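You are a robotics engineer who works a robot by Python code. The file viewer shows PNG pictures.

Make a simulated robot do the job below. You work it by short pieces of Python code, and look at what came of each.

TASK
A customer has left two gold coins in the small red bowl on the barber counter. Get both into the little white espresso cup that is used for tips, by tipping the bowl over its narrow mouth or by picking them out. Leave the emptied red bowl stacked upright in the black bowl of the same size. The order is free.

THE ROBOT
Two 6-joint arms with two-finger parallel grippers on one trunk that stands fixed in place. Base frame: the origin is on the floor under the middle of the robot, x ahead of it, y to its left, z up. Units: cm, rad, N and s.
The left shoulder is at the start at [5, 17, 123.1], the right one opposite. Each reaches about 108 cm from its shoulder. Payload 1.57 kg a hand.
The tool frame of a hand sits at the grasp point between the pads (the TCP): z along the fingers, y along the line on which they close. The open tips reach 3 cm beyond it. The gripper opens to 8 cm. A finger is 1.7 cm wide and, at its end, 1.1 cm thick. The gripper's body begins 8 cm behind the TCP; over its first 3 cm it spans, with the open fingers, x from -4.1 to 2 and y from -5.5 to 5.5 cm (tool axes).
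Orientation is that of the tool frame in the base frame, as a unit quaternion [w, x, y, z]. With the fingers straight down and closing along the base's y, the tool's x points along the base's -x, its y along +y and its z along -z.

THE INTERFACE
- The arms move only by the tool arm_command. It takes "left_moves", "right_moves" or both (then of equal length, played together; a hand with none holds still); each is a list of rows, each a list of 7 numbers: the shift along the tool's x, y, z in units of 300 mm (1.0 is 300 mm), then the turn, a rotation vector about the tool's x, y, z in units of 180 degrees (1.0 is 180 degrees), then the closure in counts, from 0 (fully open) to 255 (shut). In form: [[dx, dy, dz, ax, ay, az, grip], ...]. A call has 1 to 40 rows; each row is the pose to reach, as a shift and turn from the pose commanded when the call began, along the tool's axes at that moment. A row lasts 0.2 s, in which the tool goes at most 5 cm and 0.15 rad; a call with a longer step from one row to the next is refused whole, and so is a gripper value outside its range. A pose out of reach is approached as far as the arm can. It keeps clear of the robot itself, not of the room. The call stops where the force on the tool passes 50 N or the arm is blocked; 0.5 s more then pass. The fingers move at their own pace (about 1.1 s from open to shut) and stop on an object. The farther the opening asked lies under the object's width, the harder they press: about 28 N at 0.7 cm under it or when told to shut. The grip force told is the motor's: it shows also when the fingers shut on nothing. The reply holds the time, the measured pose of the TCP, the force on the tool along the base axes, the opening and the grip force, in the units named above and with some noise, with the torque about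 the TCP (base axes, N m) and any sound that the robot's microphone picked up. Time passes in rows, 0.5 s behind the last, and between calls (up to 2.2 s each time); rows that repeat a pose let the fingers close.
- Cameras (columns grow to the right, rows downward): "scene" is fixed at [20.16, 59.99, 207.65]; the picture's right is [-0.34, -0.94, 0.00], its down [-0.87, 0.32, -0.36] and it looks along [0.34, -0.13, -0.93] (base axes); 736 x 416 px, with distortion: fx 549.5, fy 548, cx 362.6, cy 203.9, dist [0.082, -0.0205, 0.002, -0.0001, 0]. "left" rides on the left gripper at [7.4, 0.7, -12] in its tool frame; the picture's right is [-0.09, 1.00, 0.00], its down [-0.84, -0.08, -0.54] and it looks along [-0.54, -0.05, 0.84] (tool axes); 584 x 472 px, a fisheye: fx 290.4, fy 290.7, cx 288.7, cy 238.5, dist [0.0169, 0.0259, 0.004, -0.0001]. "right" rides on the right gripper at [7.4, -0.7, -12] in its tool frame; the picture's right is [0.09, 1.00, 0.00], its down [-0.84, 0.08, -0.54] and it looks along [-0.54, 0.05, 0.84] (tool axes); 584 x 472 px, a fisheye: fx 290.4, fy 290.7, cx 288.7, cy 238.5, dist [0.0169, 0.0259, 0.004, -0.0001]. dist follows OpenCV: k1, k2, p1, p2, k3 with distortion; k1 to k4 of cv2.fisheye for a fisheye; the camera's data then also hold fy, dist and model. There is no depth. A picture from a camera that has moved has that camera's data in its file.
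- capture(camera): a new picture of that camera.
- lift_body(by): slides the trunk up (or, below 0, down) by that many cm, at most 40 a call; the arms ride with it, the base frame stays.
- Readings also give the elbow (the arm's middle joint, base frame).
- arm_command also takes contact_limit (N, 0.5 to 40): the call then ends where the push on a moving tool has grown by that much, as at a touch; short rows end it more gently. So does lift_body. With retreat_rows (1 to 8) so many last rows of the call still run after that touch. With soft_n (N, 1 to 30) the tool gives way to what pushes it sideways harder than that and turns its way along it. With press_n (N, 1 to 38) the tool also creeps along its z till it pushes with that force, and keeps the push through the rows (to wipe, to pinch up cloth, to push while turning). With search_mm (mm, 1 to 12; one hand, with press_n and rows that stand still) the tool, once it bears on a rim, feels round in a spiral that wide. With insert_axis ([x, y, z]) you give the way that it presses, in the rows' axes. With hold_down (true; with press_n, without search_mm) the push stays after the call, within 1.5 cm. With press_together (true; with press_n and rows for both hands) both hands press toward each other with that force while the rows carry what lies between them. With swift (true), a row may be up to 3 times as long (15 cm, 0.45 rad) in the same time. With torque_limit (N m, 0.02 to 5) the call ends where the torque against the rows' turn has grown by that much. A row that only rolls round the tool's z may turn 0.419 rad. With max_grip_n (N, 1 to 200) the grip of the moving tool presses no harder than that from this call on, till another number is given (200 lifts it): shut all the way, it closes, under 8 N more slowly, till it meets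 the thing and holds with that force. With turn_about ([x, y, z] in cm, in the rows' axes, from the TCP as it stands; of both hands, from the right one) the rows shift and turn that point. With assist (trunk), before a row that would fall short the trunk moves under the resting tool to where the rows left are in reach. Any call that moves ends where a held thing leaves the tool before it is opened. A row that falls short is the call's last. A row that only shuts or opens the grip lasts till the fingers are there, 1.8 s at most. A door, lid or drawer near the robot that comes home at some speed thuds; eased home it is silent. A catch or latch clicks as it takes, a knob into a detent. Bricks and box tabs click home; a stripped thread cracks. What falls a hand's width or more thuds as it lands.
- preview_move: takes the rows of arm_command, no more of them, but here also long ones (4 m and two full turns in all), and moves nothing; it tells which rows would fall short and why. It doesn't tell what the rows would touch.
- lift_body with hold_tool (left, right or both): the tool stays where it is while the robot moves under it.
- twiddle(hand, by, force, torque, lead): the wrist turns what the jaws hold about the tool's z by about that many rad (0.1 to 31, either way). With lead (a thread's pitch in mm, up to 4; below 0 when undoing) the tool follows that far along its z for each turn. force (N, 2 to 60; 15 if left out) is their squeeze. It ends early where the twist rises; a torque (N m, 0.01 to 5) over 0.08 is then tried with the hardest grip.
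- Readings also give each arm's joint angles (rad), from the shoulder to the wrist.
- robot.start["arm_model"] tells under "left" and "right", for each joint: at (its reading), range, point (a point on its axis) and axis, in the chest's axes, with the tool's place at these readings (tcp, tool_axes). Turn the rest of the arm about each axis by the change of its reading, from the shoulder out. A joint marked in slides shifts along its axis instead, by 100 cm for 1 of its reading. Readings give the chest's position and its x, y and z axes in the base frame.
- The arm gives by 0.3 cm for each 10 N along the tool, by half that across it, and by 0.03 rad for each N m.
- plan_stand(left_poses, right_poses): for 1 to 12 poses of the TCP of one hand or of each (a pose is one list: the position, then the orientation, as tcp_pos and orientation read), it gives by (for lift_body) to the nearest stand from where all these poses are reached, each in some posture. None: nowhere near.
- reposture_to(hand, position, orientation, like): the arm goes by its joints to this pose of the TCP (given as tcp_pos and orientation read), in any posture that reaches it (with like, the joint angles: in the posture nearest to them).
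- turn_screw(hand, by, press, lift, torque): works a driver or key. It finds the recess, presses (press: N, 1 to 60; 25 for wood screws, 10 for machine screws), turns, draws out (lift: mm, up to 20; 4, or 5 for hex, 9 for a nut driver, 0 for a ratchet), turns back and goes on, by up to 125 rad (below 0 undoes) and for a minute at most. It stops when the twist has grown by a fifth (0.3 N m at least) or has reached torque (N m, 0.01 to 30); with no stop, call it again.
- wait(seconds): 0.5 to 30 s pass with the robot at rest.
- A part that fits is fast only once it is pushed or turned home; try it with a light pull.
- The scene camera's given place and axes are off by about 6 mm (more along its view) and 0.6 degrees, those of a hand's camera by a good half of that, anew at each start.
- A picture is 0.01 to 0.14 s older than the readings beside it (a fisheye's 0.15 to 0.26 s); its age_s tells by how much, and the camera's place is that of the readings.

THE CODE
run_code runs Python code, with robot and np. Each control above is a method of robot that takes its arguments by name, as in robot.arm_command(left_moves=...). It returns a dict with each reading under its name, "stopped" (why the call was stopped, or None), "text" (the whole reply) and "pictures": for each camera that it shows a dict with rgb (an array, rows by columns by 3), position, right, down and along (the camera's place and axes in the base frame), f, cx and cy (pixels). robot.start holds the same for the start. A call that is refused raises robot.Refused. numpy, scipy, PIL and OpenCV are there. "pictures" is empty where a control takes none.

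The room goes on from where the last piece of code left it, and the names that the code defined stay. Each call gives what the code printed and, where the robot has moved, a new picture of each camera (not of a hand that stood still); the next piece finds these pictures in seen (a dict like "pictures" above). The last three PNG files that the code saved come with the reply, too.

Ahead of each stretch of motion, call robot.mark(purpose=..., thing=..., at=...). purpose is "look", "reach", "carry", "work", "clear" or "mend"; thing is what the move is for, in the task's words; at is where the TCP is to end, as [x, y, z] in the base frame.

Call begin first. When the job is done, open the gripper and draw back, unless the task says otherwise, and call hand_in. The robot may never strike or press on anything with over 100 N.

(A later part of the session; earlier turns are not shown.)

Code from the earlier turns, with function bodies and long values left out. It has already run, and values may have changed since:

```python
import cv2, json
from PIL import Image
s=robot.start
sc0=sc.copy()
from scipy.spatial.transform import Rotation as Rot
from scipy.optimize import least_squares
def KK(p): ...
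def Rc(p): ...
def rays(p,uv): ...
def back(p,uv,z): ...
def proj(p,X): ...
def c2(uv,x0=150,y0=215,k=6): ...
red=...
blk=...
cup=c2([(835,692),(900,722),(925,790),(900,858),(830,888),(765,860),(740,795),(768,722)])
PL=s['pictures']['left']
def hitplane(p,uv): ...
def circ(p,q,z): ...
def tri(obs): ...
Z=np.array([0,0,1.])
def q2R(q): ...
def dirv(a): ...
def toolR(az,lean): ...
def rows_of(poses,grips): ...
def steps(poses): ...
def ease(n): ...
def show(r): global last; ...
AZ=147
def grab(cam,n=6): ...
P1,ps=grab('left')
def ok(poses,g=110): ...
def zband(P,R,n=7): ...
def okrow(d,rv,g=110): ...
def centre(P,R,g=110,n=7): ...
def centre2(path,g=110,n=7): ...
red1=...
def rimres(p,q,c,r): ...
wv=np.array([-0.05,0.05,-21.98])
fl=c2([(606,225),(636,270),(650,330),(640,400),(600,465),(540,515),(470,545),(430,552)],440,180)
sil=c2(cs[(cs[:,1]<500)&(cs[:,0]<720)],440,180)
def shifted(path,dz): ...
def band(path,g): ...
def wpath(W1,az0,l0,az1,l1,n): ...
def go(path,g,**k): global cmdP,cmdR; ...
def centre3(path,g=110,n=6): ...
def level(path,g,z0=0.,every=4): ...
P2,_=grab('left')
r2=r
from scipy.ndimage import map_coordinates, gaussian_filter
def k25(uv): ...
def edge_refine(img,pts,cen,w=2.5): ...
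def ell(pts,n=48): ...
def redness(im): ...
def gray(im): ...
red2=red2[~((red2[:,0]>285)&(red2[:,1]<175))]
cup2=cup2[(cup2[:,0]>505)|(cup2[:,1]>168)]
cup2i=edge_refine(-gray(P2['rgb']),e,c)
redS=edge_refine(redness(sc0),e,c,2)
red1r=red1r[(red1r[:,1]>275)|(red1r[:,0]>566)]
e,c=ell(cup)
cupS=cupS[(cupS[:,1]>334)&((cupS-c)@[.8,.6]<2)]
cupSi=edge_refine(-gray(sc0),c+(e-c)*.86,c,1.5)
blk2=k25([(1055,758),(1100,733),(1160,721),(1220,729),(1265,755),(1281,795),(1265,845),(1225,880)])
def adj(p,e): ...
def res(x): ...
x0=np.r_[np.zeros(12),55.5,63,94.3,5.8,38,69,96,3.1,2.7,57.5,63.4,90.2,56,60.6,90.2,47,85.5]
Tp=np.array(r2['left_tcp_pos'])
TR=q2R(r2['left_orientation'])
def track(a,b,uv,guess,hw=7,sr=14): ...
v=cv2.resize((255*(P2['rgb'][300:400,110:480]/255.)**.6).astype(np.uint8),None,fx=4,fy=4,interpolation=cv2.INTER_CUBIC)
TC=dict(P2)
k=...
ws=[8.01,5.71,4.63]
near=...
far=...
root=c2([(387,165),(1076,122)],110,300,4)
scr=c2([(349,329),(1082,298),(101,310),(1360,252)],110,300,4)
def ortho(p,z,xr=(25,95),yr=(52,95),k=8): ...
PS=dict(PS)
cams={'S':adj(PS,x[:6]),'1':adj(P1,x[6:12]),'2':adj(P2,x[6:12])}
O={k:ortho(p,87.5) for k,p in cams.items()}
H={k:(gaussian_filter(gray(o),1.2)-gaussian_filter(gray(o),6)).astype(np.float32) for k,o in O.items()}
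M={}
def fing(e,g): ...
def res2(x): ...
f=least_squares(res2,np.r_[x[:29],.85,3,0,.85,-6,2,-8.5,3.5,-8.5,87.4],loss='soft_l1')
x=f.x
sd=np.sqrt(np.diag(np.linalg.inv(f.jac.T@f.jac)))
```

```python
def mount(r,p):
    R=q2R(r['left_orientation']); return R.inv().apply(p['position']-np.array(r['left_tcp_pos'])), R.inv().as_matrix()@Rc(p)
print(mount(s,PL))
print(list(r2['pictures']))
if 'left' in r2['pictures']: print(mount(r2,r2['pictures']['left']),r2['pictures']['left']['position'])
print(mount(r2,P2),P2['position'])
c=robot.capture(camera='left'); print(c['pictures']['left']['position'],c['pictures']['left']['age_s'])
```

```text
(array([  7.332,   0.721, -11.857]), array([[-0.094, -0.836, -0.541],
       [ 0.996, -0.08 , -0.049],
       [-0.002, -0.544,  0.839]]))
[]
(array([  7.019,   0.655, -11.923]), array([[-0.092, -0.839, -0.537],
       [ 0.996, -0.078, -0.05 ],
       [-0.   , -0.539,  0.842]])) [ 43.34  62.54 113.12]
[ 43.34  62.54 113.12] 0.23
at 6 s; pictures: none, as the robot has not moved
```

```python
Rm=Rot.from_matrix((mount(s,PL)[1]+mount(r2,P2)[1])/2)
TC['position']=np.array([7.38,.69,-11.96]); TC['right'],TC['down'],TC['along']=Rm.as_matrix().T
def toolpose(p):
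    R=Rot.from_matrix(Rc(p))*Rm.inv(); return p['position']-R.apply(TC['position']),R
print(toolpose(P2)[0],toolpose(P1)[0])
f=least_squares(res2,x,loss='soft_l1'); x=f.x; sd=np.sqrt(np.diag(np.linalg.inv(f.jac.T@f.jac)))
for n,a,b in (('scene',0,6),('hand',6,12),('red',12,16),('cup',16,21),('coins',21,27),('blk',27,29),('fing',29,38),('ZT',38,39)): print(n,x[a:b],sd[a:b])
EH=x[6:12].copy(); ES=x[:6].copy()
A1=adj(P1,EH);A2=adj(P2,EH)
for z in np.arange(87.4,92.8,.4): print(round(z,1),np.linalg.norm(back(A1,sil,z)[:,:2]-x[12:14],axis=1).min().round(2))
fl2=c2([(660,350),(640,260),(570,185),(470,160),(380,180),(640,440),(580,497),(500,517),(420,502),(303,330)],180,100,5)
for z in (87.5,88,88.5): print(z,circ(A2,fl2,z),circ(A1,fl,z))
```

```text
[ 50.674  66.567 101.807] [ 60.161  44.386 101.902]
scene [ 0.232  0.047 -2.958  0.004 -0.017  0.002] [0.371 0.344 0.229 0.003 0.003 0.002]
hand [-0.089  0.261  0.039  0.    -0.005  0.006] [0.014 0.079 0.199 0.002 0.001 0.001]
red [56.563 65.031 92.542  6.2  ] [0.122 0.067 0.221 0.021]
cup [38.818 71.434 93.04   3.218  2.767] [0.089 0.085 0.239 0.027 0.019]
coins [58.997 65.603 87.912 57.301 62.709 88.101] [0.146 0.087 0.264 0.139 0.081 0.263]
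blk [48.232 88.621] [0.129 0.129]
fing [ 0.8    2.946  0.123  0.728 -7.099  1.848 -9.189  3.362 -9.195] [0.021 0.152 0.042 0.064 0.156 0.036 0.163 0.062 0.164]
ZT [87.282] [0.228]
87.4 3.86
87.8 4.13
88.2 4.41
88.6 4.68
89.0 4.95
89.4 5.21
89.8 5.45
90.2 5.6
90.6 5.71
91.0 5.84
91.4 5.95
91.8 6.08
92.2 6.23
92.6 6.39
87.5 [56.759 65.119  3.804] [56.607 65.478  3.732]
88 [56.502 65.072  3.73 ] [56.518 65.056  3.659]
88.5 [56.246 65.024  3.657] [56.428 64.634  3.587]
at 6 s; pictures: none, as the robot has not moved
```

```python
cmdP=toolpose(P2)[0]
RC=np.array([56.5,65.0,92.55]); CUP=np.array([38.8,71.4,93.05]); BC=np.array([48.2,88.55,92.55])
LEAN=17
G=RC+dirv(AZ)*6.3
path=wpath(G+toolR(AZ,LEAN).apply(wv),AZ,16,AZ,LEAN,3)
pl,good=level(path,125,every=1)
assert len(good)>=5
robot.mark(purpose='reach',thing='small red bowl',at=[float(G[0]),float(G[1]),93.4])
r=go(pl,125)
assert r['stopped'] is None and 'out of reach' not in r['text']
def lift(by,**k):
    global cmdP
    r=robot.lift_body(by=float(by),**k); show(r); cmdP=cmdP+Z*by; return r
r=lift(93.45-r['left_tcp_pos'][2])
P3,_=grab('left'); print(toolpose(P3)[0])
A3=adj(P3,EH)
def ring(c,r,R=None,n=60):
    t=np.linspace(0,2*np.pi,n,endpoint=False); v=np.c_[np.cos(t),np.sin(t),0*t]*r
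    return np.array(c)+(v if R is None else R.apply(v))
def over(p,sets,name='a.png',k=2.5,box=None):
    box=box or (0,0,p['rgb'].shape[1],p['rgb'].shape[0])
    v=cv2.resize(p['rgb'][box[1]:box[3],box[0]:box[2]],None,fx=k,fy=k,interpolation=cv2.INTER_CUBIC)
    for X in sets:
        for u in proj(p,X): cv2.circle(v,tuple(int(round(a)) for a in (u-box[:2]+.5)*k-.5),1,(0,255,255),-1)
    Image.fromarray(v).save(name)
over(A3,[ring(RC,6.18),ring(CUP,2.77),ring(BC,6.15)])
```

```text
off [0.025 0.05  0.063] good [-0.25, -0.2, -0.15, -0.1, -0.05, -0.0, 0.05, 0.1, 0.15, 0.2, 0.25]
time_s: 7.2
left_tcp_pos: [51.15, 68.11, 101.85]
left_orientation: [0.07, -0.471, 0.87, -0.128]
left_contact_force: [1.0, 0.1, 0.8]
left_moment: [0.0, 0.01, 0.0]
left_grip_width: 4.12
left_grasp_force: 0.0
left_joint angles: [0.93, 0.0, 0.126, 0.154, 0.295, -1.55, 0.059]
left_elbow: [39.81, 63.25, 123.16]
right_tcp_pos: [79.34, -17.02, 100.96]
right_contact_force: [-0.6, -0.2, 0.9]
left joints allow a turn about the tool's z of: [2.967, -2.793]
trunk travel left (down, up): [-73.6, 23.4]
chest position: [0.04, 0.0, 122.98]
cmd [ 51.216  68.431 101.98 ] err [-0.066 -0.321 -0.13 ] [ 0.003  0.003 -0.002]
time_s: 8.8
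left_tcp_pos: [51.08, 68.22, 93.54]
left_orientation: [0.07, -0.471, 0.87, -0.128]
left_contact_force: [0.6, 0.5, -0.7]
left_moment: [-0.02, 0.03, 0.0]
left_grip_width: 4.12
left_grasp_force: 0.1
left_joint angles: [0.93, 0.0, 0.126, 0.154, 0.295, -1.55, 0.059]
left_elbow: [39.52, 63.57, 114.62]
right_tcp_pos: [79.3, -16.91, 92.63]
right_contact_force: [0.2, -0.7, 0.6]
trunk travel left (down, up): [-65.2, 31.8]
chest position: [0.07, 0.06, 114.65]
[51.137 68.262 93.528]
at 9 s; pictures: scene, right, left, a.png
```

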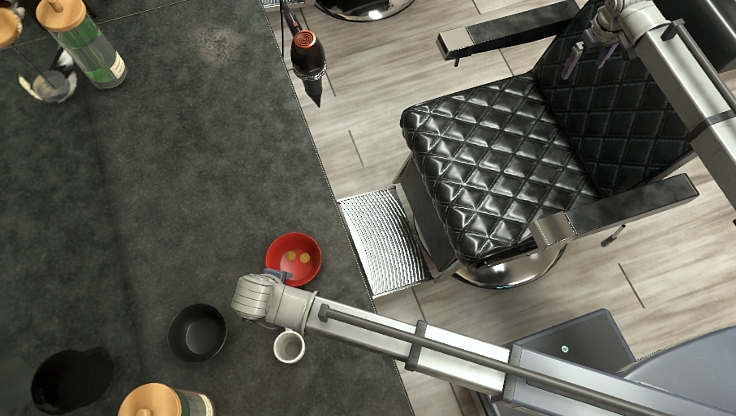

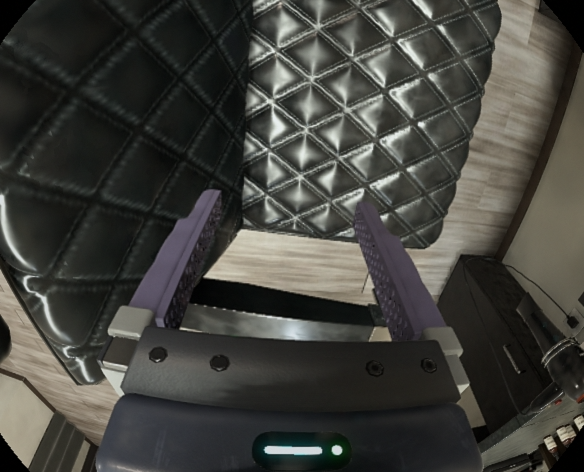

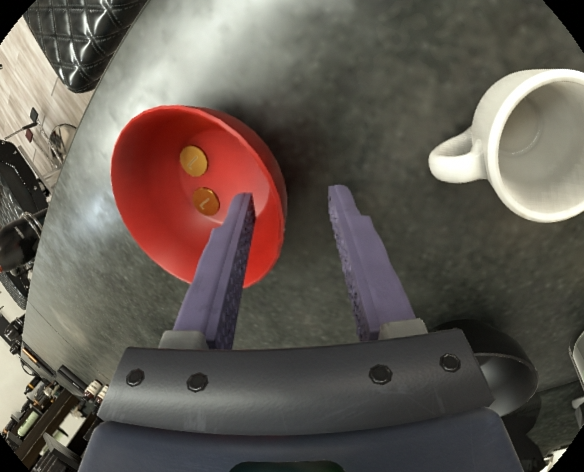

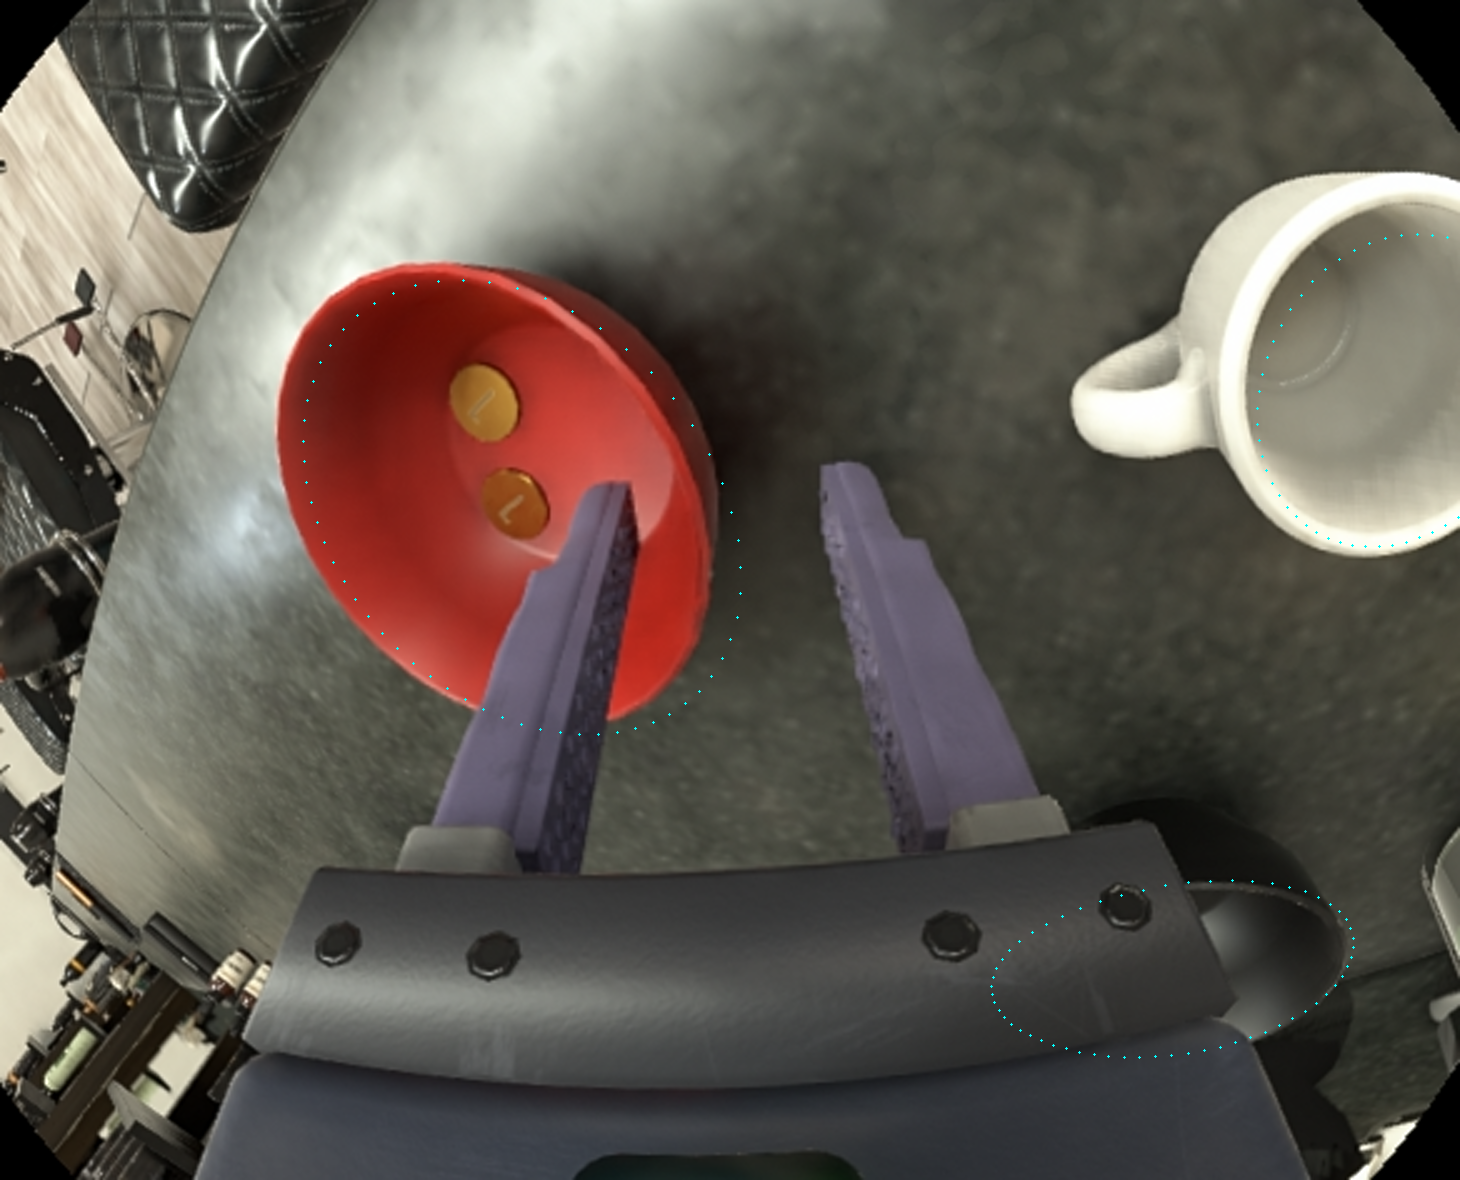

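```python
P3b,_=grab('left'); print(P3b['position'],P3['position'],seen['left']['position'])
for q in (P3['rgb'],seen['left']['rgb']):
    for box in ((100,90,300,190),(420,50,584,240)):
        a=gray(q)[box[1]:box[3],box[0]:box[2]];b=gray(P3b['rgb'])[box[1]:box[3],box[0]:box[2]]
        print(cv2.phaseCorrelate(a,b),abs(a-b).mean())
A3=adj(P3b,EH)
over(A3,[ring(RC,6.18),ring(CUP,2.77),ring(BC,6.15)])
```

```text
[ 43.63  64.3  104.75] [ 43.63  64.3  104.75] [ 43.63  64.3  104.75]
((0.004526748188951046, 0.0059960260890932204), 0.9939329279712454) 1.2897833333333333
((-0.006972535212483422, 0.001601358510882278), 0.9994133344623519) 1.5854086435601196
((0.0027549662828221244, -6.340619177791496e-05), 0.9921086681745417) 1.71525
((0.003220655406806827, 0.011423911476015292), 1.0000660768156149) 2.0515511339323917
at 9 s; pictures: a.png
```

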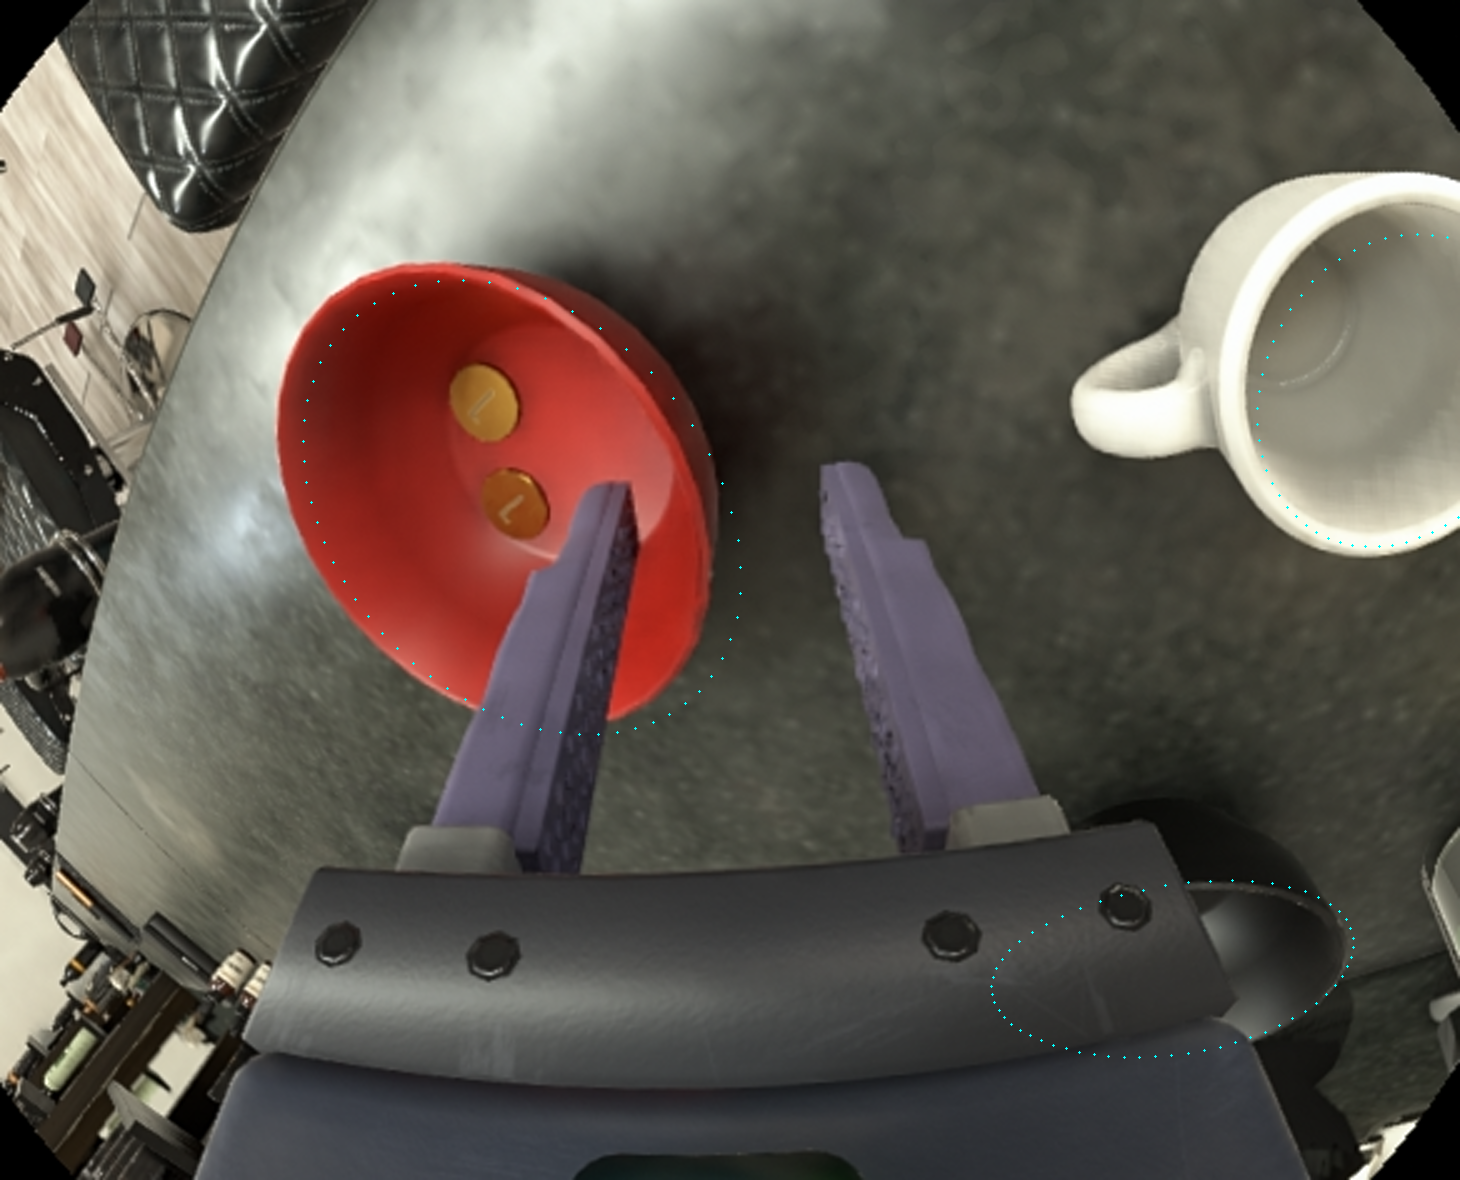

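```python
r=robot.wait(seconds=0.5); show(r)
P3b,_=grab('left'); print(P3b['position'],toolpose(P3b)[0])
for box in ((100,90,300,190),(420,50,584,240)):
    a=gray(P3['rgb'])[box[1]:box[3],box[0]:box[2]];b=gray(P3b['rgb'])[box[1]:box[3],box[0]:box[2]]
    print(cv2.phaseCorrelate(a,b),abs(a-b).mean())
A3=adj(P3b,EH)
over(A3,[ring(RC,6.18)],k=5,box=(100,90,310,300))
over(A3,[ring(CUP,2.77)],name='b.png',k=5,box=(420,55,584,235))
```

```text
time_s: 9.3
left_tcp_pos: [51.08, 68.23, 93.53]
left_orientation: [0.07, -0.471, 0.87, -0.128]
left_contact_force: [0.1, 0.8, -0.3]
left_mean force: [-0.04, 0.59, -0.07]
left_moment: [0.01, 0.0, -0.02]
left_grip_width: 4.12
left_grasp_force: 0.1
left_joint angles: [0.93, 0.0, 0.126, 0.154, 0.295, -1.55, 0.059]
left_elbow: [39.52, 63.57, 114.62]
right_tcp_pos: [79.31, -16.91, 92.62]
right_contact_force: [0.3, -0.2, -0.4]
trunk travel left (down, up): [-65.2, 31.8]
chest position: [0.08, 0.07, 114.65]
[ 43.63  64.3  104.74] [51.132 68.264 93.515]
((-0.19002420263728936, 0.6603220125901643), 0.9378830856373334) 2.6001333333333334
((-1.7218619971821312, 0.21115707490503155), 1.0677522982612837) 6.2801026957638
at 9 s; pictures: scene, a.png, b.png
```

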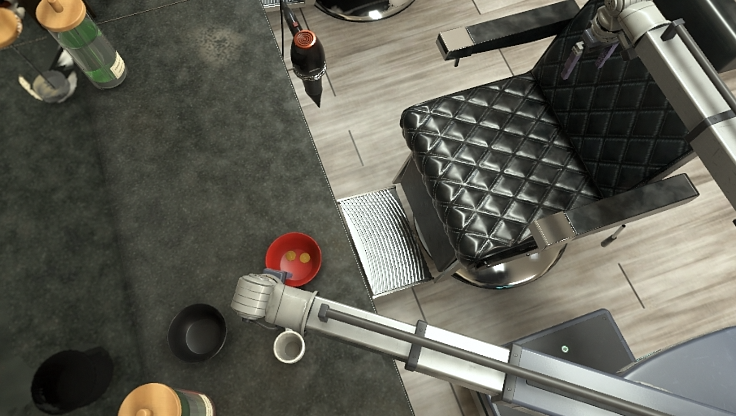

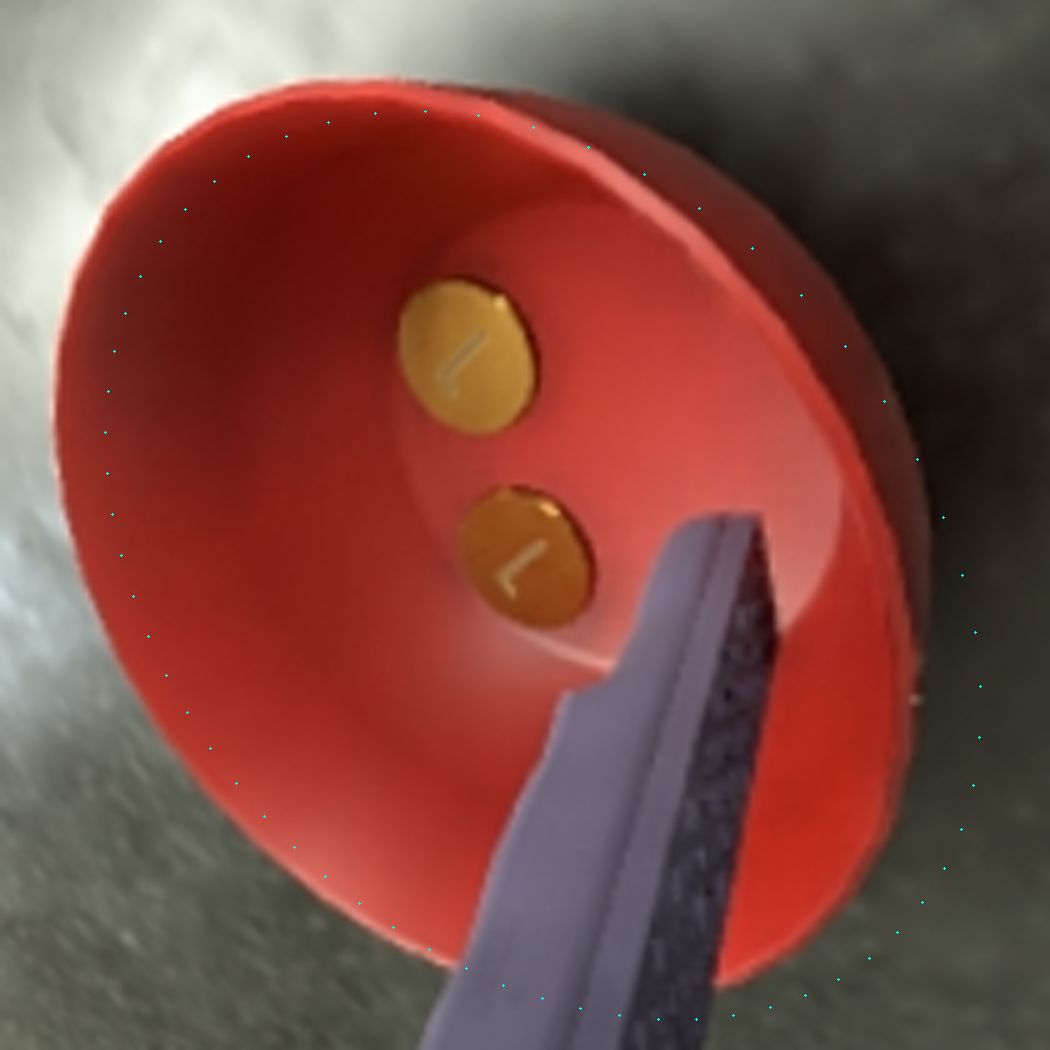

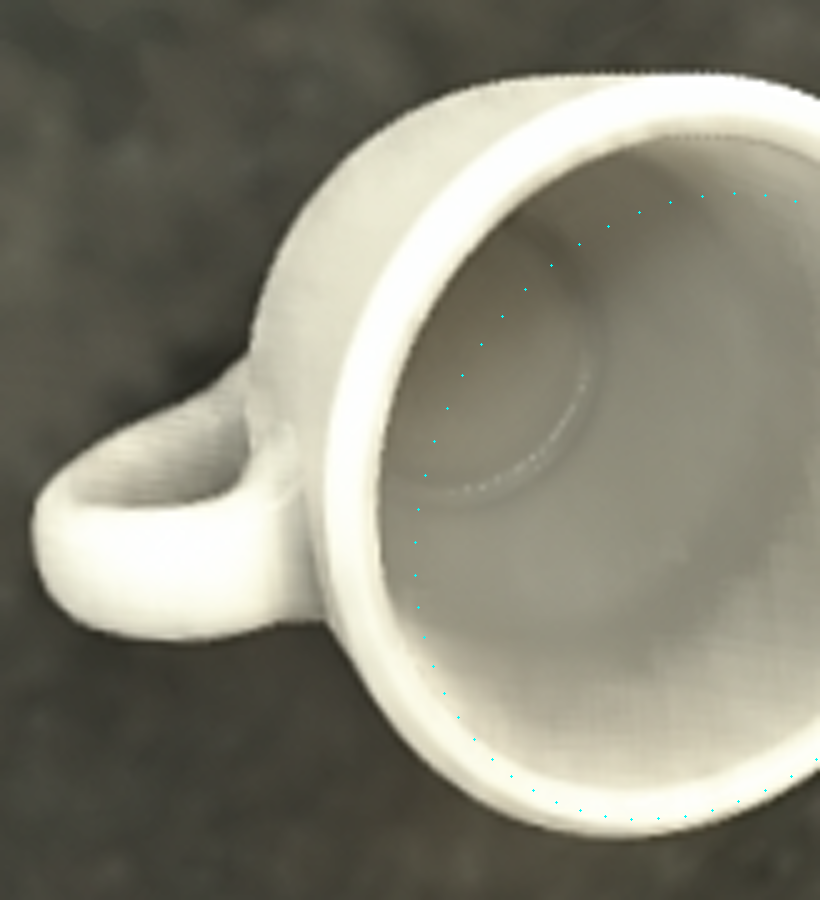

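```python
red3=c2([(330,80),(240,98),(160,150),(105,212),(66,300),(53,400),(64,510),(100,620),(165,735),(260,845),(360,920),(440,962),(740,978),(810,935),(865,873),(900,790),(913,700)],100,90,5)
red3m=c2([(480,108),(560,145),(650,205),(740,285),(820,395),(870,505)],100,90,5)
cup3i=c2([(700,136),(790,152),(600,157),(515,210),(445,292),(398,385),(379,490),(387,590),(425,680),(490,750),(580,789),(680,789),(770,755)],420,55,5)
cup3=c2([(720,75),(800,92),(560,118),(470,182),(400,262),(345,365),(324,480),(380,700),(450,775),(540,823),(630,838),(720,825),(800,790)],420,55,5)
blk3=k25([(1195,886),(1250,887),(1300,898),(1335,920),(1346,950),(1330,995),(1290,1025)])
def res3(x):
    S=adj(PS,x[:6]);A1=adj(P1,x[6:12]);A2=adj(P2,x[6:12]);A3=adj(P3b,x[6:12])
    A1=adj(A1,np.r_[0,0,0,x[45:48]]);A2=adj(A2,np.r_[0,0,0,x[48:51]])
    A1['position']=A1['position']+x[39:42];A2['position']=A2['position']+x[42:45]
    rc,rr=x[12:15],x[15]; cc,co,ci=x[16:19],x[19],x[20]; k1,k2=x[21:24],x[24:27]; bc=np.r_[x[27:29],rc[2]]
    o=[rimres(S,redS,rc,rr)/.25,rimres(A1,red1r,rc,rr)/.15,rimres(A1,red1[1:7],rc,rr-.13)/.12,rimres(A2,red2,rc,rr)/.1,
       rimres(A3,red3,rc,rr)/.05,rimres(A3,red3m,rc,rr-.1)/.05,rimres(A3,cup3,cc,co)/.05,rimres(A3,cup3i,cc,ci)/.05,rimres(A3,blk3,bc,rr-.05)/.15,
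       rimres(S,cupS,cc,co)/.25,rimres(S,cupSi,cc,ci)/.25,rimres(A2,cup2,cc,co)/.1,rimres(A2,cup2i,cc,ci)/.1,
       rimres(S,blk,bc,rr-.05)/.15,rimres(A2,blk2,bc,rr-.05)/.15,
       (proj(S,[k1,k2])-c2([(845,245),(930,257)])).ravel()/.4,(proj(A1,[k1,k2])-c2([(373,489),(352,346)],440,180)).ravel()/.8,
       (proj(A2,[k1,k2])-k25([(652,464),(635,387)])).ravel()/.6,(proj(A3,[k1,k2])-c2([(526,558),(467,357)],100,90,5)).ravel()/.6,
       x[:3]/[.5,.5,1.5],x[3:6]/.008,x[6:9]/.25,x[9:12]/.005,fing(x[6:12],x[29:38]),x[39:45]/[1,1,.08,1,1,.06],x[45:48]/.015,x[48:51]/.008]
    C={'S':S,'1':A1,'2':A2}
    for (a,b),L in M.items(): o.append((back(C[a],L[:,:2],x[38])-back(C[b],L[:,2:4],x[38]))[:,:2].ravel()/.2)
    return np.concatenate(o)
f=least_squares(res3,np.r_[x[:39],np.zeros(12)],loss='soft_l1'); x=f.x; sd=np.sqrt(np.diag(np.linalg.inv(f.jac.T@f.jac)))
for n,a,b in (('scene',0,6),('hand',6,12),('red',12,16),('cup',16,21),('coins',21,27),('blk',27,29),('ZT',38,39),('offs',39,51)): print(n,x[a:b],sd[a:b])
print(np.sqrt(np.mean(f.fun**2)))
EH=x[6:12].copy(); ES=x[:6].copy(); RC=x[12:15].copy();CUP=x[16:19].copy();BC=np.r_[x[27:29],x[14]];ZT=x[38]
A3=adj(P3b,EH)
sil3=c2([(500,92),(560,102),(620,122),(700,160),(770,215),(830,290),(880,375),(915,460),(932,540),(928,610),(920,660)],100,90,5)
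sil3=np.concatenate([np.linspace(a,b,8) for a,b in zip(sil3,sil3[1:])])
for z in np.arange(-5,.1,.5): print(round(z,1),np.linalg.norm(back(A3,sil3,RC[2]+z)[:,:2]-RC[:2],axis=1).min().round(2))
Tp,TR=toolpose(P3b)
print('rim grip point in tool',TR.inv().apply(RC+dirv(AZ)*(x[15]-.12)-Tp))
```

```text
scene [-0.227 -0.121  0.716  0.002 -0.012 -0.001] [0.445 0.391 0.717 0.003 0.004 0.003]
hand [-0.146  0.249  0.122  0.002 -0.    -0.002] [0.02  0.088 0.218 0.003 0.002 0.002]
red [56.348 64.317 93.172  5.969] [0.143 0.063 0.224 0.043]
cup [39.206 70.461 93.73   3.1    2.669] [0.108 0.088 0.229 0.028 0.023]
coins [58.659 64.824 88.74  57.053 62.064 88.836] [0.17  0.076 0.262 0.159 0.072 0.257]
blk [48.221 87.124] [0.136 0.185]
ZT [88.103] [0.245]
offs [ 0.069  0.121 -0.006  0.166 -0.605 -0.004 -0.001 -0.002  0.002  0.
 -0.003  0.007] [0.134 0.158 0.065 0.049 0.053 0.05  0.003 0.003 0.002 0.003 0.002 0.002]
0.3849817446690746
-5.0 4.02
-4.5 4.27
-4.0 4.52
-3.5 4.77
-3.0 5.02
-2.5 5.27
-2.0 5.45
-1.5 5.59
-1.0 5.72
-0.5 5.87
0.0 6.04
rim grip point in tool [ 0.471 -0.547  0.524]
at 9 s; pictures: none, as the robot has not moved
```

```python
cmdP=Tp.copy()
G=RC+dirv(AZ)*5.95
print(G-Tp)
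path=wpath(G+toolR(AZ,LEAN).apply(wv),AZ,17,AZ,17,2); path=path+[path[-1]]*3
gr=[160,195,255,255,255]
pl,good=level(path[:2],125,every=1); pl=pl+[pl[-1]]*3
assert len(good)>=5
robot.mark(purpose='reach',thing='small red bowl',at=[float(G[0]),float(G[1]),93.5])
r=go(pl,gr)
P4,_=grab('left');A4=adj(P4,EH);print(toolpose(P4)[0])
over(A4,[ring(RC,5.97),ring(CUP,2.67)],k=2.5)
```

```text
[ 0.226 -0.707 -0.344]
off [-0.025  0.   ] good [-0.3, -0.25, -0.2, -0.15, -0.1, -0.05, -0.0, 0.05, 0.1, 0.15, 0.2, 0.25, 0.3]
time_s: 10.9
left_tcp_pos: [51.35, 67.68, 93.48]
left_orientation: [0.069, -0.472, 0.869, -0.128]
left_contact_force: [0.3, 0.2, 0.4]
left_mean force: [0.18, 0.51, -0.04]
left_moment: [0.02, 0.04, -0.01]
left_grip_width: 0.42
left_grasp_force: 27.8
left_joint angles: [0.922, 0.0, 0.124, 0.152, 0.291, -1.55, 0.07]
left_elbow: [39.79, 62.72, 114.95]
right_tcp_pos: [79.31, -16.91, 92.61]
right_contact_force: [0.8, 0.0, -0.2]
left joints allow a turn about the tool's z of: [2.967, -2.793]
trunk travel left (down, up): [-65.2, 31.8]
chest position: [0.08, 0.07, 114.64]
cmd [51.358 67.557 93.515] err [-0.008  0.123 -0.035] [0.002 0.004 0.   ]
[51.38  67.544 93.54 ]
at 11 s; pictures: scene, left, a.png
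```

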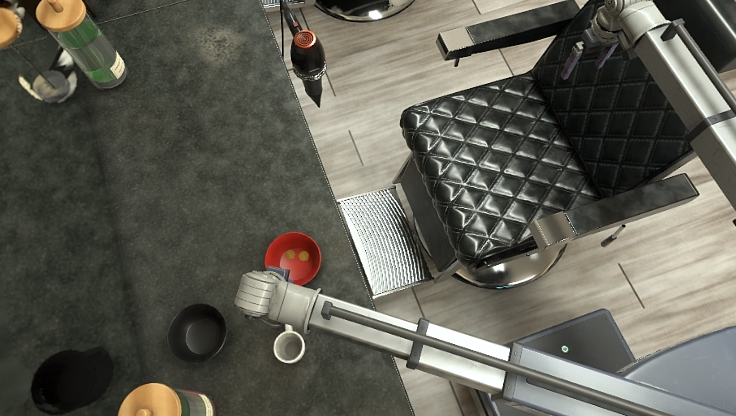

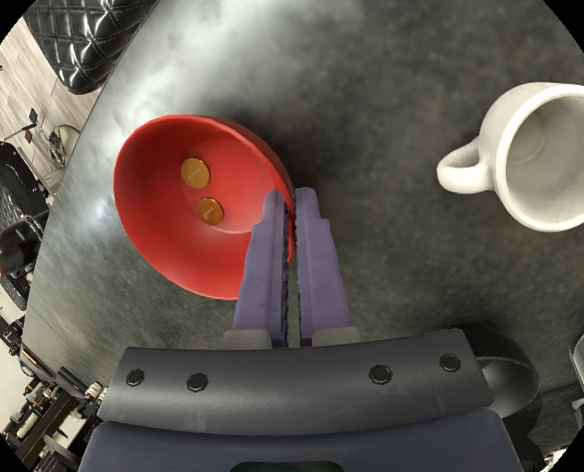

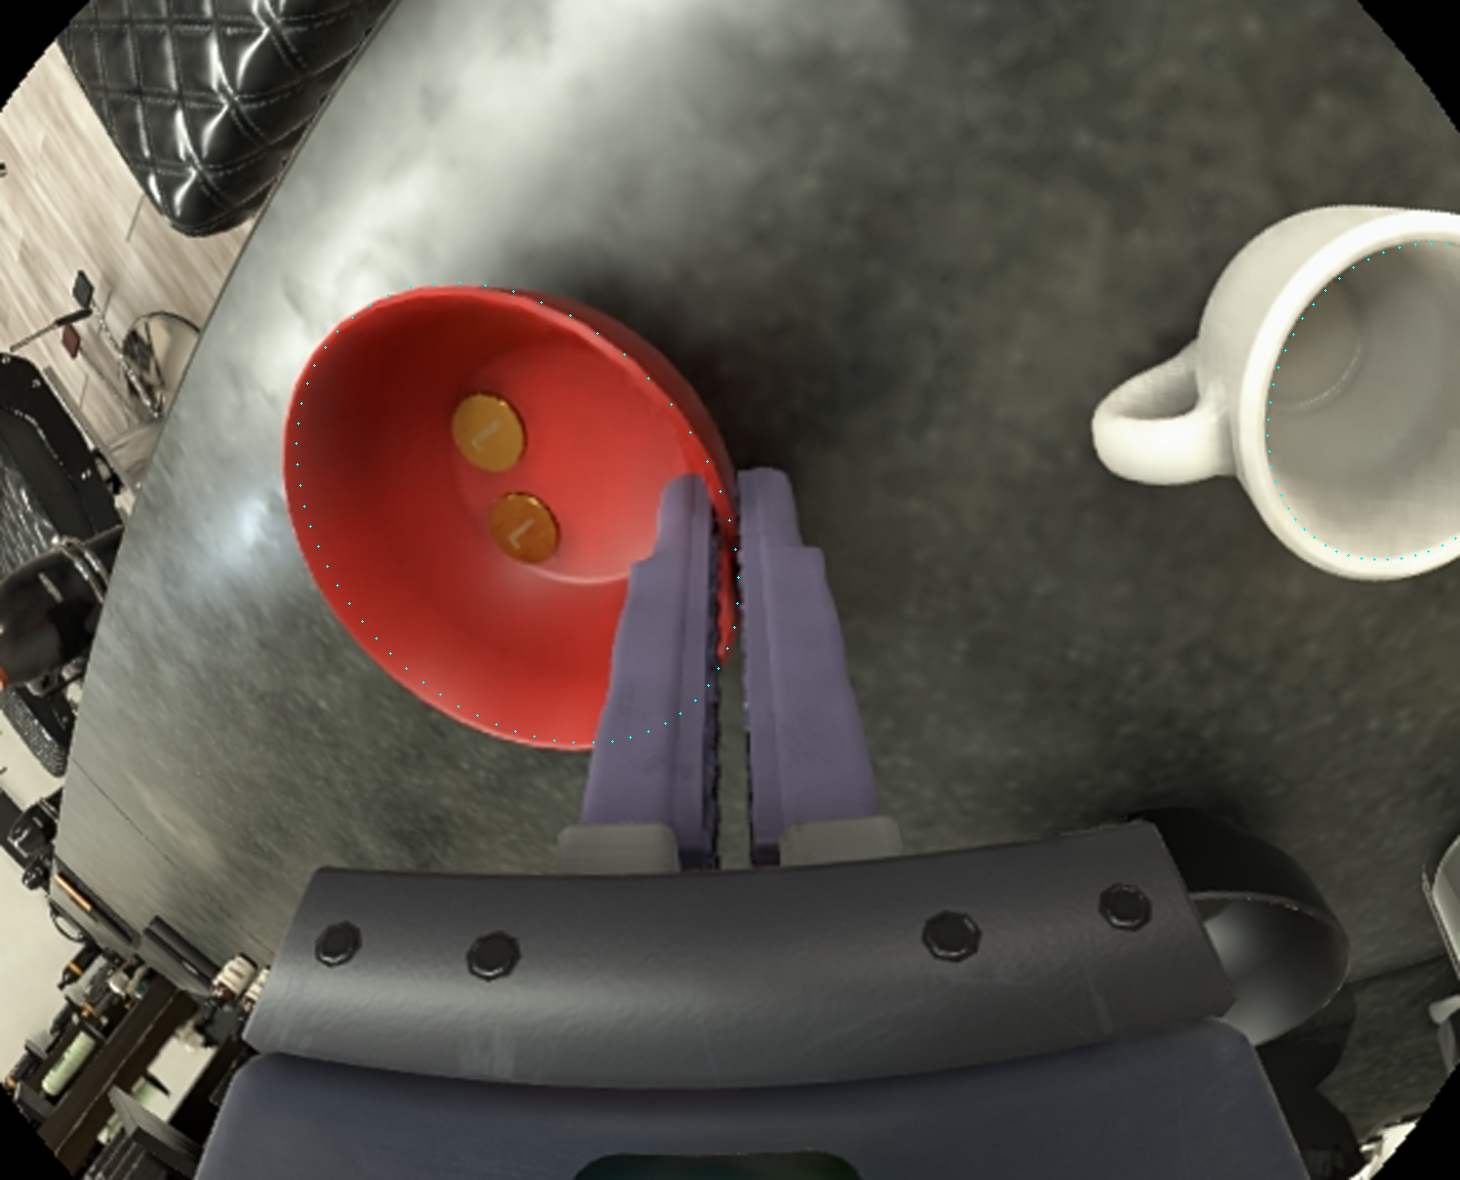

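```python
robot.mark(purpose='carry',thing='small red bowl',at=[51.4,67.5,103.5])
r=lift(10)
P5,_=grab('left')
TCa=adj(TC,EH)
def fitbowl(p,b0,draw=None):
    for it in range(2):
        c0,n0=b0; Rb=Rot.align_vectors([n0],[Z])[0]
        X=ring(c0,5.97,Rb,90); u=proj(TCa,X); cen=proj(TCa,c0)[0]
        k=(u[:,0]<200)|((u[:,1]>250)&(u[:,0]<232))
        e=edge_refine(redness(p['rgb']),u[k],cen,5 if it==0 else 2)
        def pl_(a,uv,r_,dz=0):
            n=Rot.from_rotvec(Rb.apply([a[3],a[4],0])).apply(n0); c=a[:3]+n*dz; d=rays(TCa,uv); o=TCa['position']
            return np.linalg.norm(o+d*(((c-o)@n)/(d@n))[:,None]-c,axis=1)-r_
        g=least_squares(lambda a:pl_(a,e,5.97),np.r_[c0,0,0],loss='soft_l1',f_scale=.05)
        b0=(g.x[:3],Rot.from_rotvec(Rb.apply([g.x[3],g.x[4],0])).apply(n0))
    print('bowl in tool',b0,'rms',g.fun.std())
    return b0
Tp4,TR4=toolpose(P4)
b0=(TR4.inv().apply(RC-Tp4),TR4.inv().apply(Z)); print(b0)
b4=fitbowl(P4,b0); b5=fitbowl(P5,b4)
q=dict(TCa);q['rgb']=P5['rgb'];Rb=Rot.align_vectors([b5[1]],[Z])[0]
over(q,[ring(b5[0],5.97,Rb),ring(b5[0]-b5[1]*4.55,3.58,Rb)],k=5,box=(100,100,330,310))
```

```text
time_s: 12.8
left_tcp_pos: [51.4, 67.42, 103.42]
left_orientation: [0.07, -0.473, 0.869, -0.13]
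left_contact_force: [0.0, -1.2, -0.3]
left_moment: [-0.03, 0.01, -0.01]
left_grip_width: 0.0
left_grasp_force: 22.4
left_joint angles: [0.922, 0.0, 0.126, 0.152, 0.293, -1.548, 0.07]
left_elbow: [39.86, 63.2, 124.77]
right_tcp_pos: [79.25, -16.95, 102.69]
right_contact_force: [-0.4, -0.3, -0.4]
trunk travel left (down, up): [-75.3, 21.7]
chest position: [0.05, 0.14, 124.75]
stopped: the held thing left the tool; the commanded pose is now the measured one
(array([-0.002, -5.563,  2.07 ]), array([ 0.   , -0.29 , -0.957]))
bowl in tool (array([-0.029, -5.67 ,  1.854]), array([ 0.008, -0.238, -0.971])) rms 0.017062137330655796
bowl in tool (array([ 6.374,  5.878, -9.47 ]), array([-0.697,  0.224, -0.681])) rms 5.769088744592467e-12
at 13 s; pictures: scene, right, left, a.png
```

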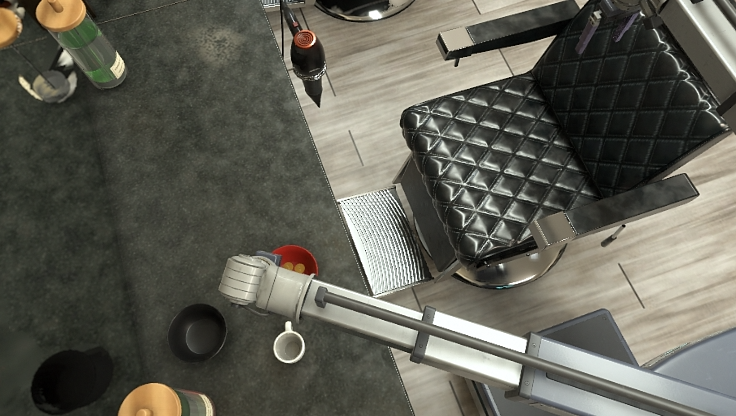

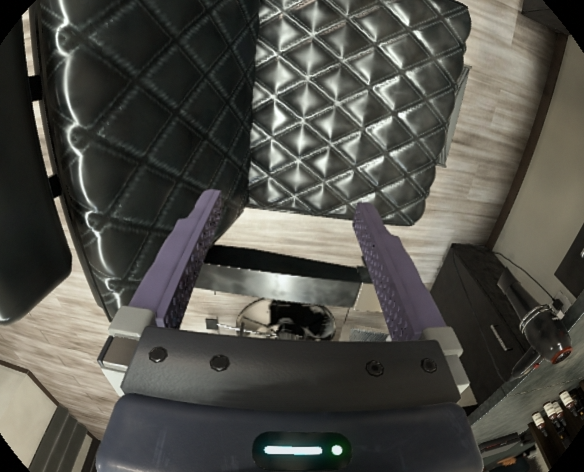

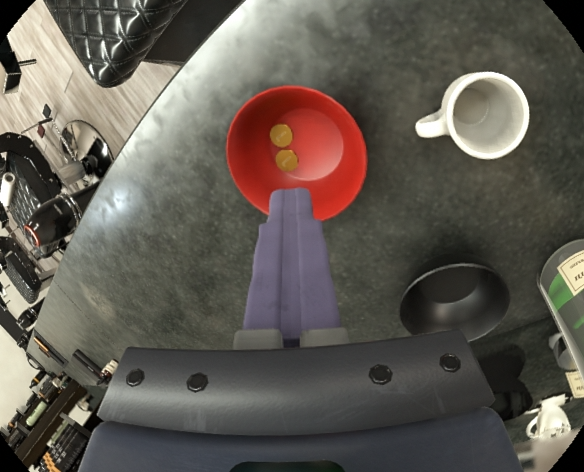

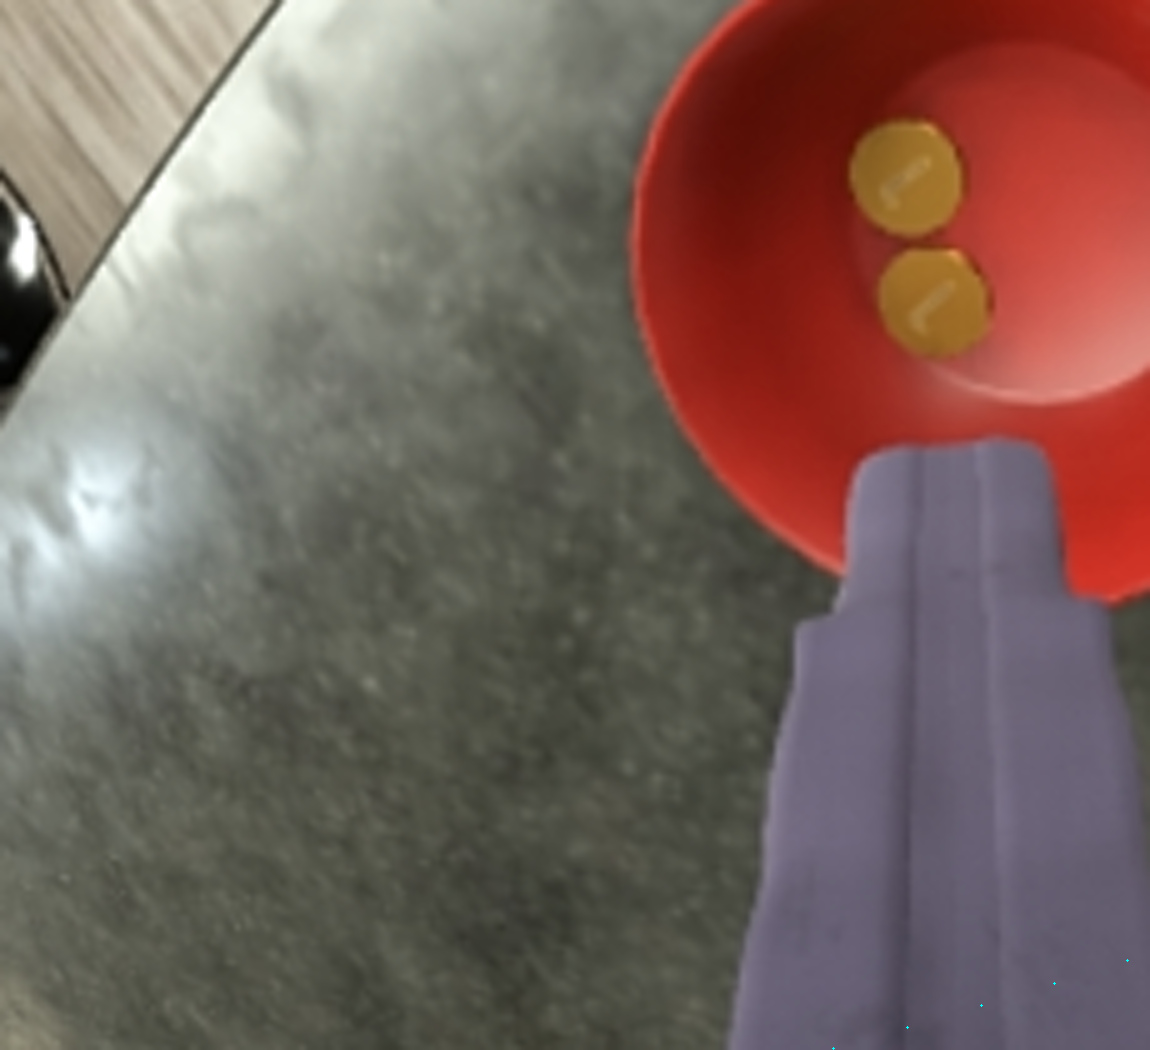

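```python
r=robot.wait(seconds=0.5); show(r)
P5,_=grab('left'); S5,_=grab('scene')
def edges(p,img,c,rad,keep=None,w=3,n=60,R=None):
    u=proj(p,ring(c,rad,R,n)); cen=proj(p,c)[0]
    k=(u[:,0]<580)&(u[:,0]>3)&(u[:,1]>3)
    if keep: k&=keep(u,cen)
    return edge_refine(img,u[k],cen,w)
A5=adj(P5,EH)
kc=lambda u,c:((u-c)@[.6,.8]>0)
ki=lambda u,c:((u-c)@[.3,.95]<8)
cup5=edges(A5,gray(P5['rgb']),CUP,3.1,kc); cup5i=edges(A5,-gray(P5['rgb']),CUP,2.67,ki)
cup4=edges(A4,gray(P4['rgb']),CUP,3.1,kc); cup4i=edges(A4,-gray(P4['rgb']),CUP,2.67,ki)
e,c=ell([(290,86),(245,103),(227,150),(245,197),(315,221),(352,202),(367,160),(345,110)])
red5=edge_refine(redness(P5['rgb']),e,c,3); red5=red5[~((red5[:,0]>262)&(red5[:,0]<326)&(red5[:,1]>190))]
blk5=np.array([(401,305),(408,287),(425,272),(460,263.5),(490,269),(505,283),(509.5,300),(503,320)])
def res4(x):
    A4=adj(P4,x[6:12]);A5=adj(P5,x[6:12]);cc,co,ci=x[16:19],x[19],x[20]
    A4['position']=A4['position']+x[53:56];A5['position']=A5['position']+x[56:59]
    return np.r_[res3(x),rimres(A4,cup4,cc,co)/.07,rimres(A4,cup4i,cc,ci)/.07,rimres(A5,cup5,cc,co)/.07,rimres(A5,cup5i,cc,ci)/.07,
      rimres(A5,red5,np.r_[x[51:53],x[14]],x[15])/.1,rimres(A5,blk5,np.r_[x[27:29],x[14]],x[15]-.05)/.12,x[53:59]/.07]
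f=least_squares(res4,np.r_[x[:51],53.5,63.5,np.zeros(6)],loss='soft_l1'); x=f.x; sd=np.sqrt(np.diag(np.linalg.inv(f.jac.T@f.jac)))
for n,a,b in (('scene',0,6),('hand',6,12),('red',12,16),('cup',16,21),('blk',27,29),('ZT',38,39),('new',51,59)): print(n,x[a:b],sd[a:b])
EH=x[6:12].copy(); ES=x[:6].copy(); RC=np.r_[x[51:53],x[14]];CUP=x[16:19].copy();BC=np.r_[x[27:29],x[14]];ZT=x[38]
A5=adj(P5,EH); TCa=adj(TC,EH)
cs_=back(A5,c2([(907,178),(935,302)],100,100,5),ZT+.7)-RC; print(cs_,np.degrees(np.arctan2(cs_[:,1],cs_[:,0])))
over(A5,[ring(RC,x[15]),ring(CUP,x[20]),ring(BC,x[15])],k=4,box=(210,60,550,350))
Image.fromarray((255*(P4['rgb'][170:360,230:350]/255.)**.7).astype(np.uint8)).resize((840,1330),Image.BICUBIC).save('b.png')
```

```text
time_s: 13.3
left_tcp_pos: [51.4, 67.42, 103.43]
left_orientation: [0.07, -0.473, 0.869, -0.13]
left_contact_force: [0.7, 0.2, 0.1]
left_mean force: [-0.07, -0.16, 0.26]
left_moment: [-0.02, -0.03, -0.02]
left_grip_width: 0.0
left_grasp_force: 21.9
left_joint angles: [0.922, 0.0, 0.124, 0.152, 0.293, -1.548, 0.07]
left_elbow: [39.86, 63.2, 124.77]
right_tcp_pos: [79.25, -16.95, 102.69]
right_contact_force: [-0.3, 0.0, 0.0]
trunk travel left (down, up): [-75.3, 21.7]
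chest position: [0.05, 0.14, 124.76]
scene [-0.224 -0.145  0.507  0.002 -0.012 -0.001] [0.437 0.391 0.601 0.003 0.004 0.003]
hand [-0.149  0.261  0.131  0.002  0.    -0.002] [0.02  0.088 0.219 0.003 0.002 0.002]
red [56.4   64.317 93.119  5.993] [0.133 0.062 0.219 0.034]
cup [39.219 70.459 93.736  3.098  2.667] [0.107 0.083 0.223 0.022 0.019]
blk [48.284 87.152] [0.13  0.153]
ZT [88.054] [0.236]
new [53.902 65.962 -0.031  0.055 -0.009 -0.088  0.067 -0.019] [0.124 0.071 0.026 0.034 0.052 0.03  0.035 0.055]
[[ 1.425 -2.197 -4.365]
 [ 2.539  0.094 -4.365]] [-57.035   2.123]
at 13 s; pictures: scene, a.png, b.png
```

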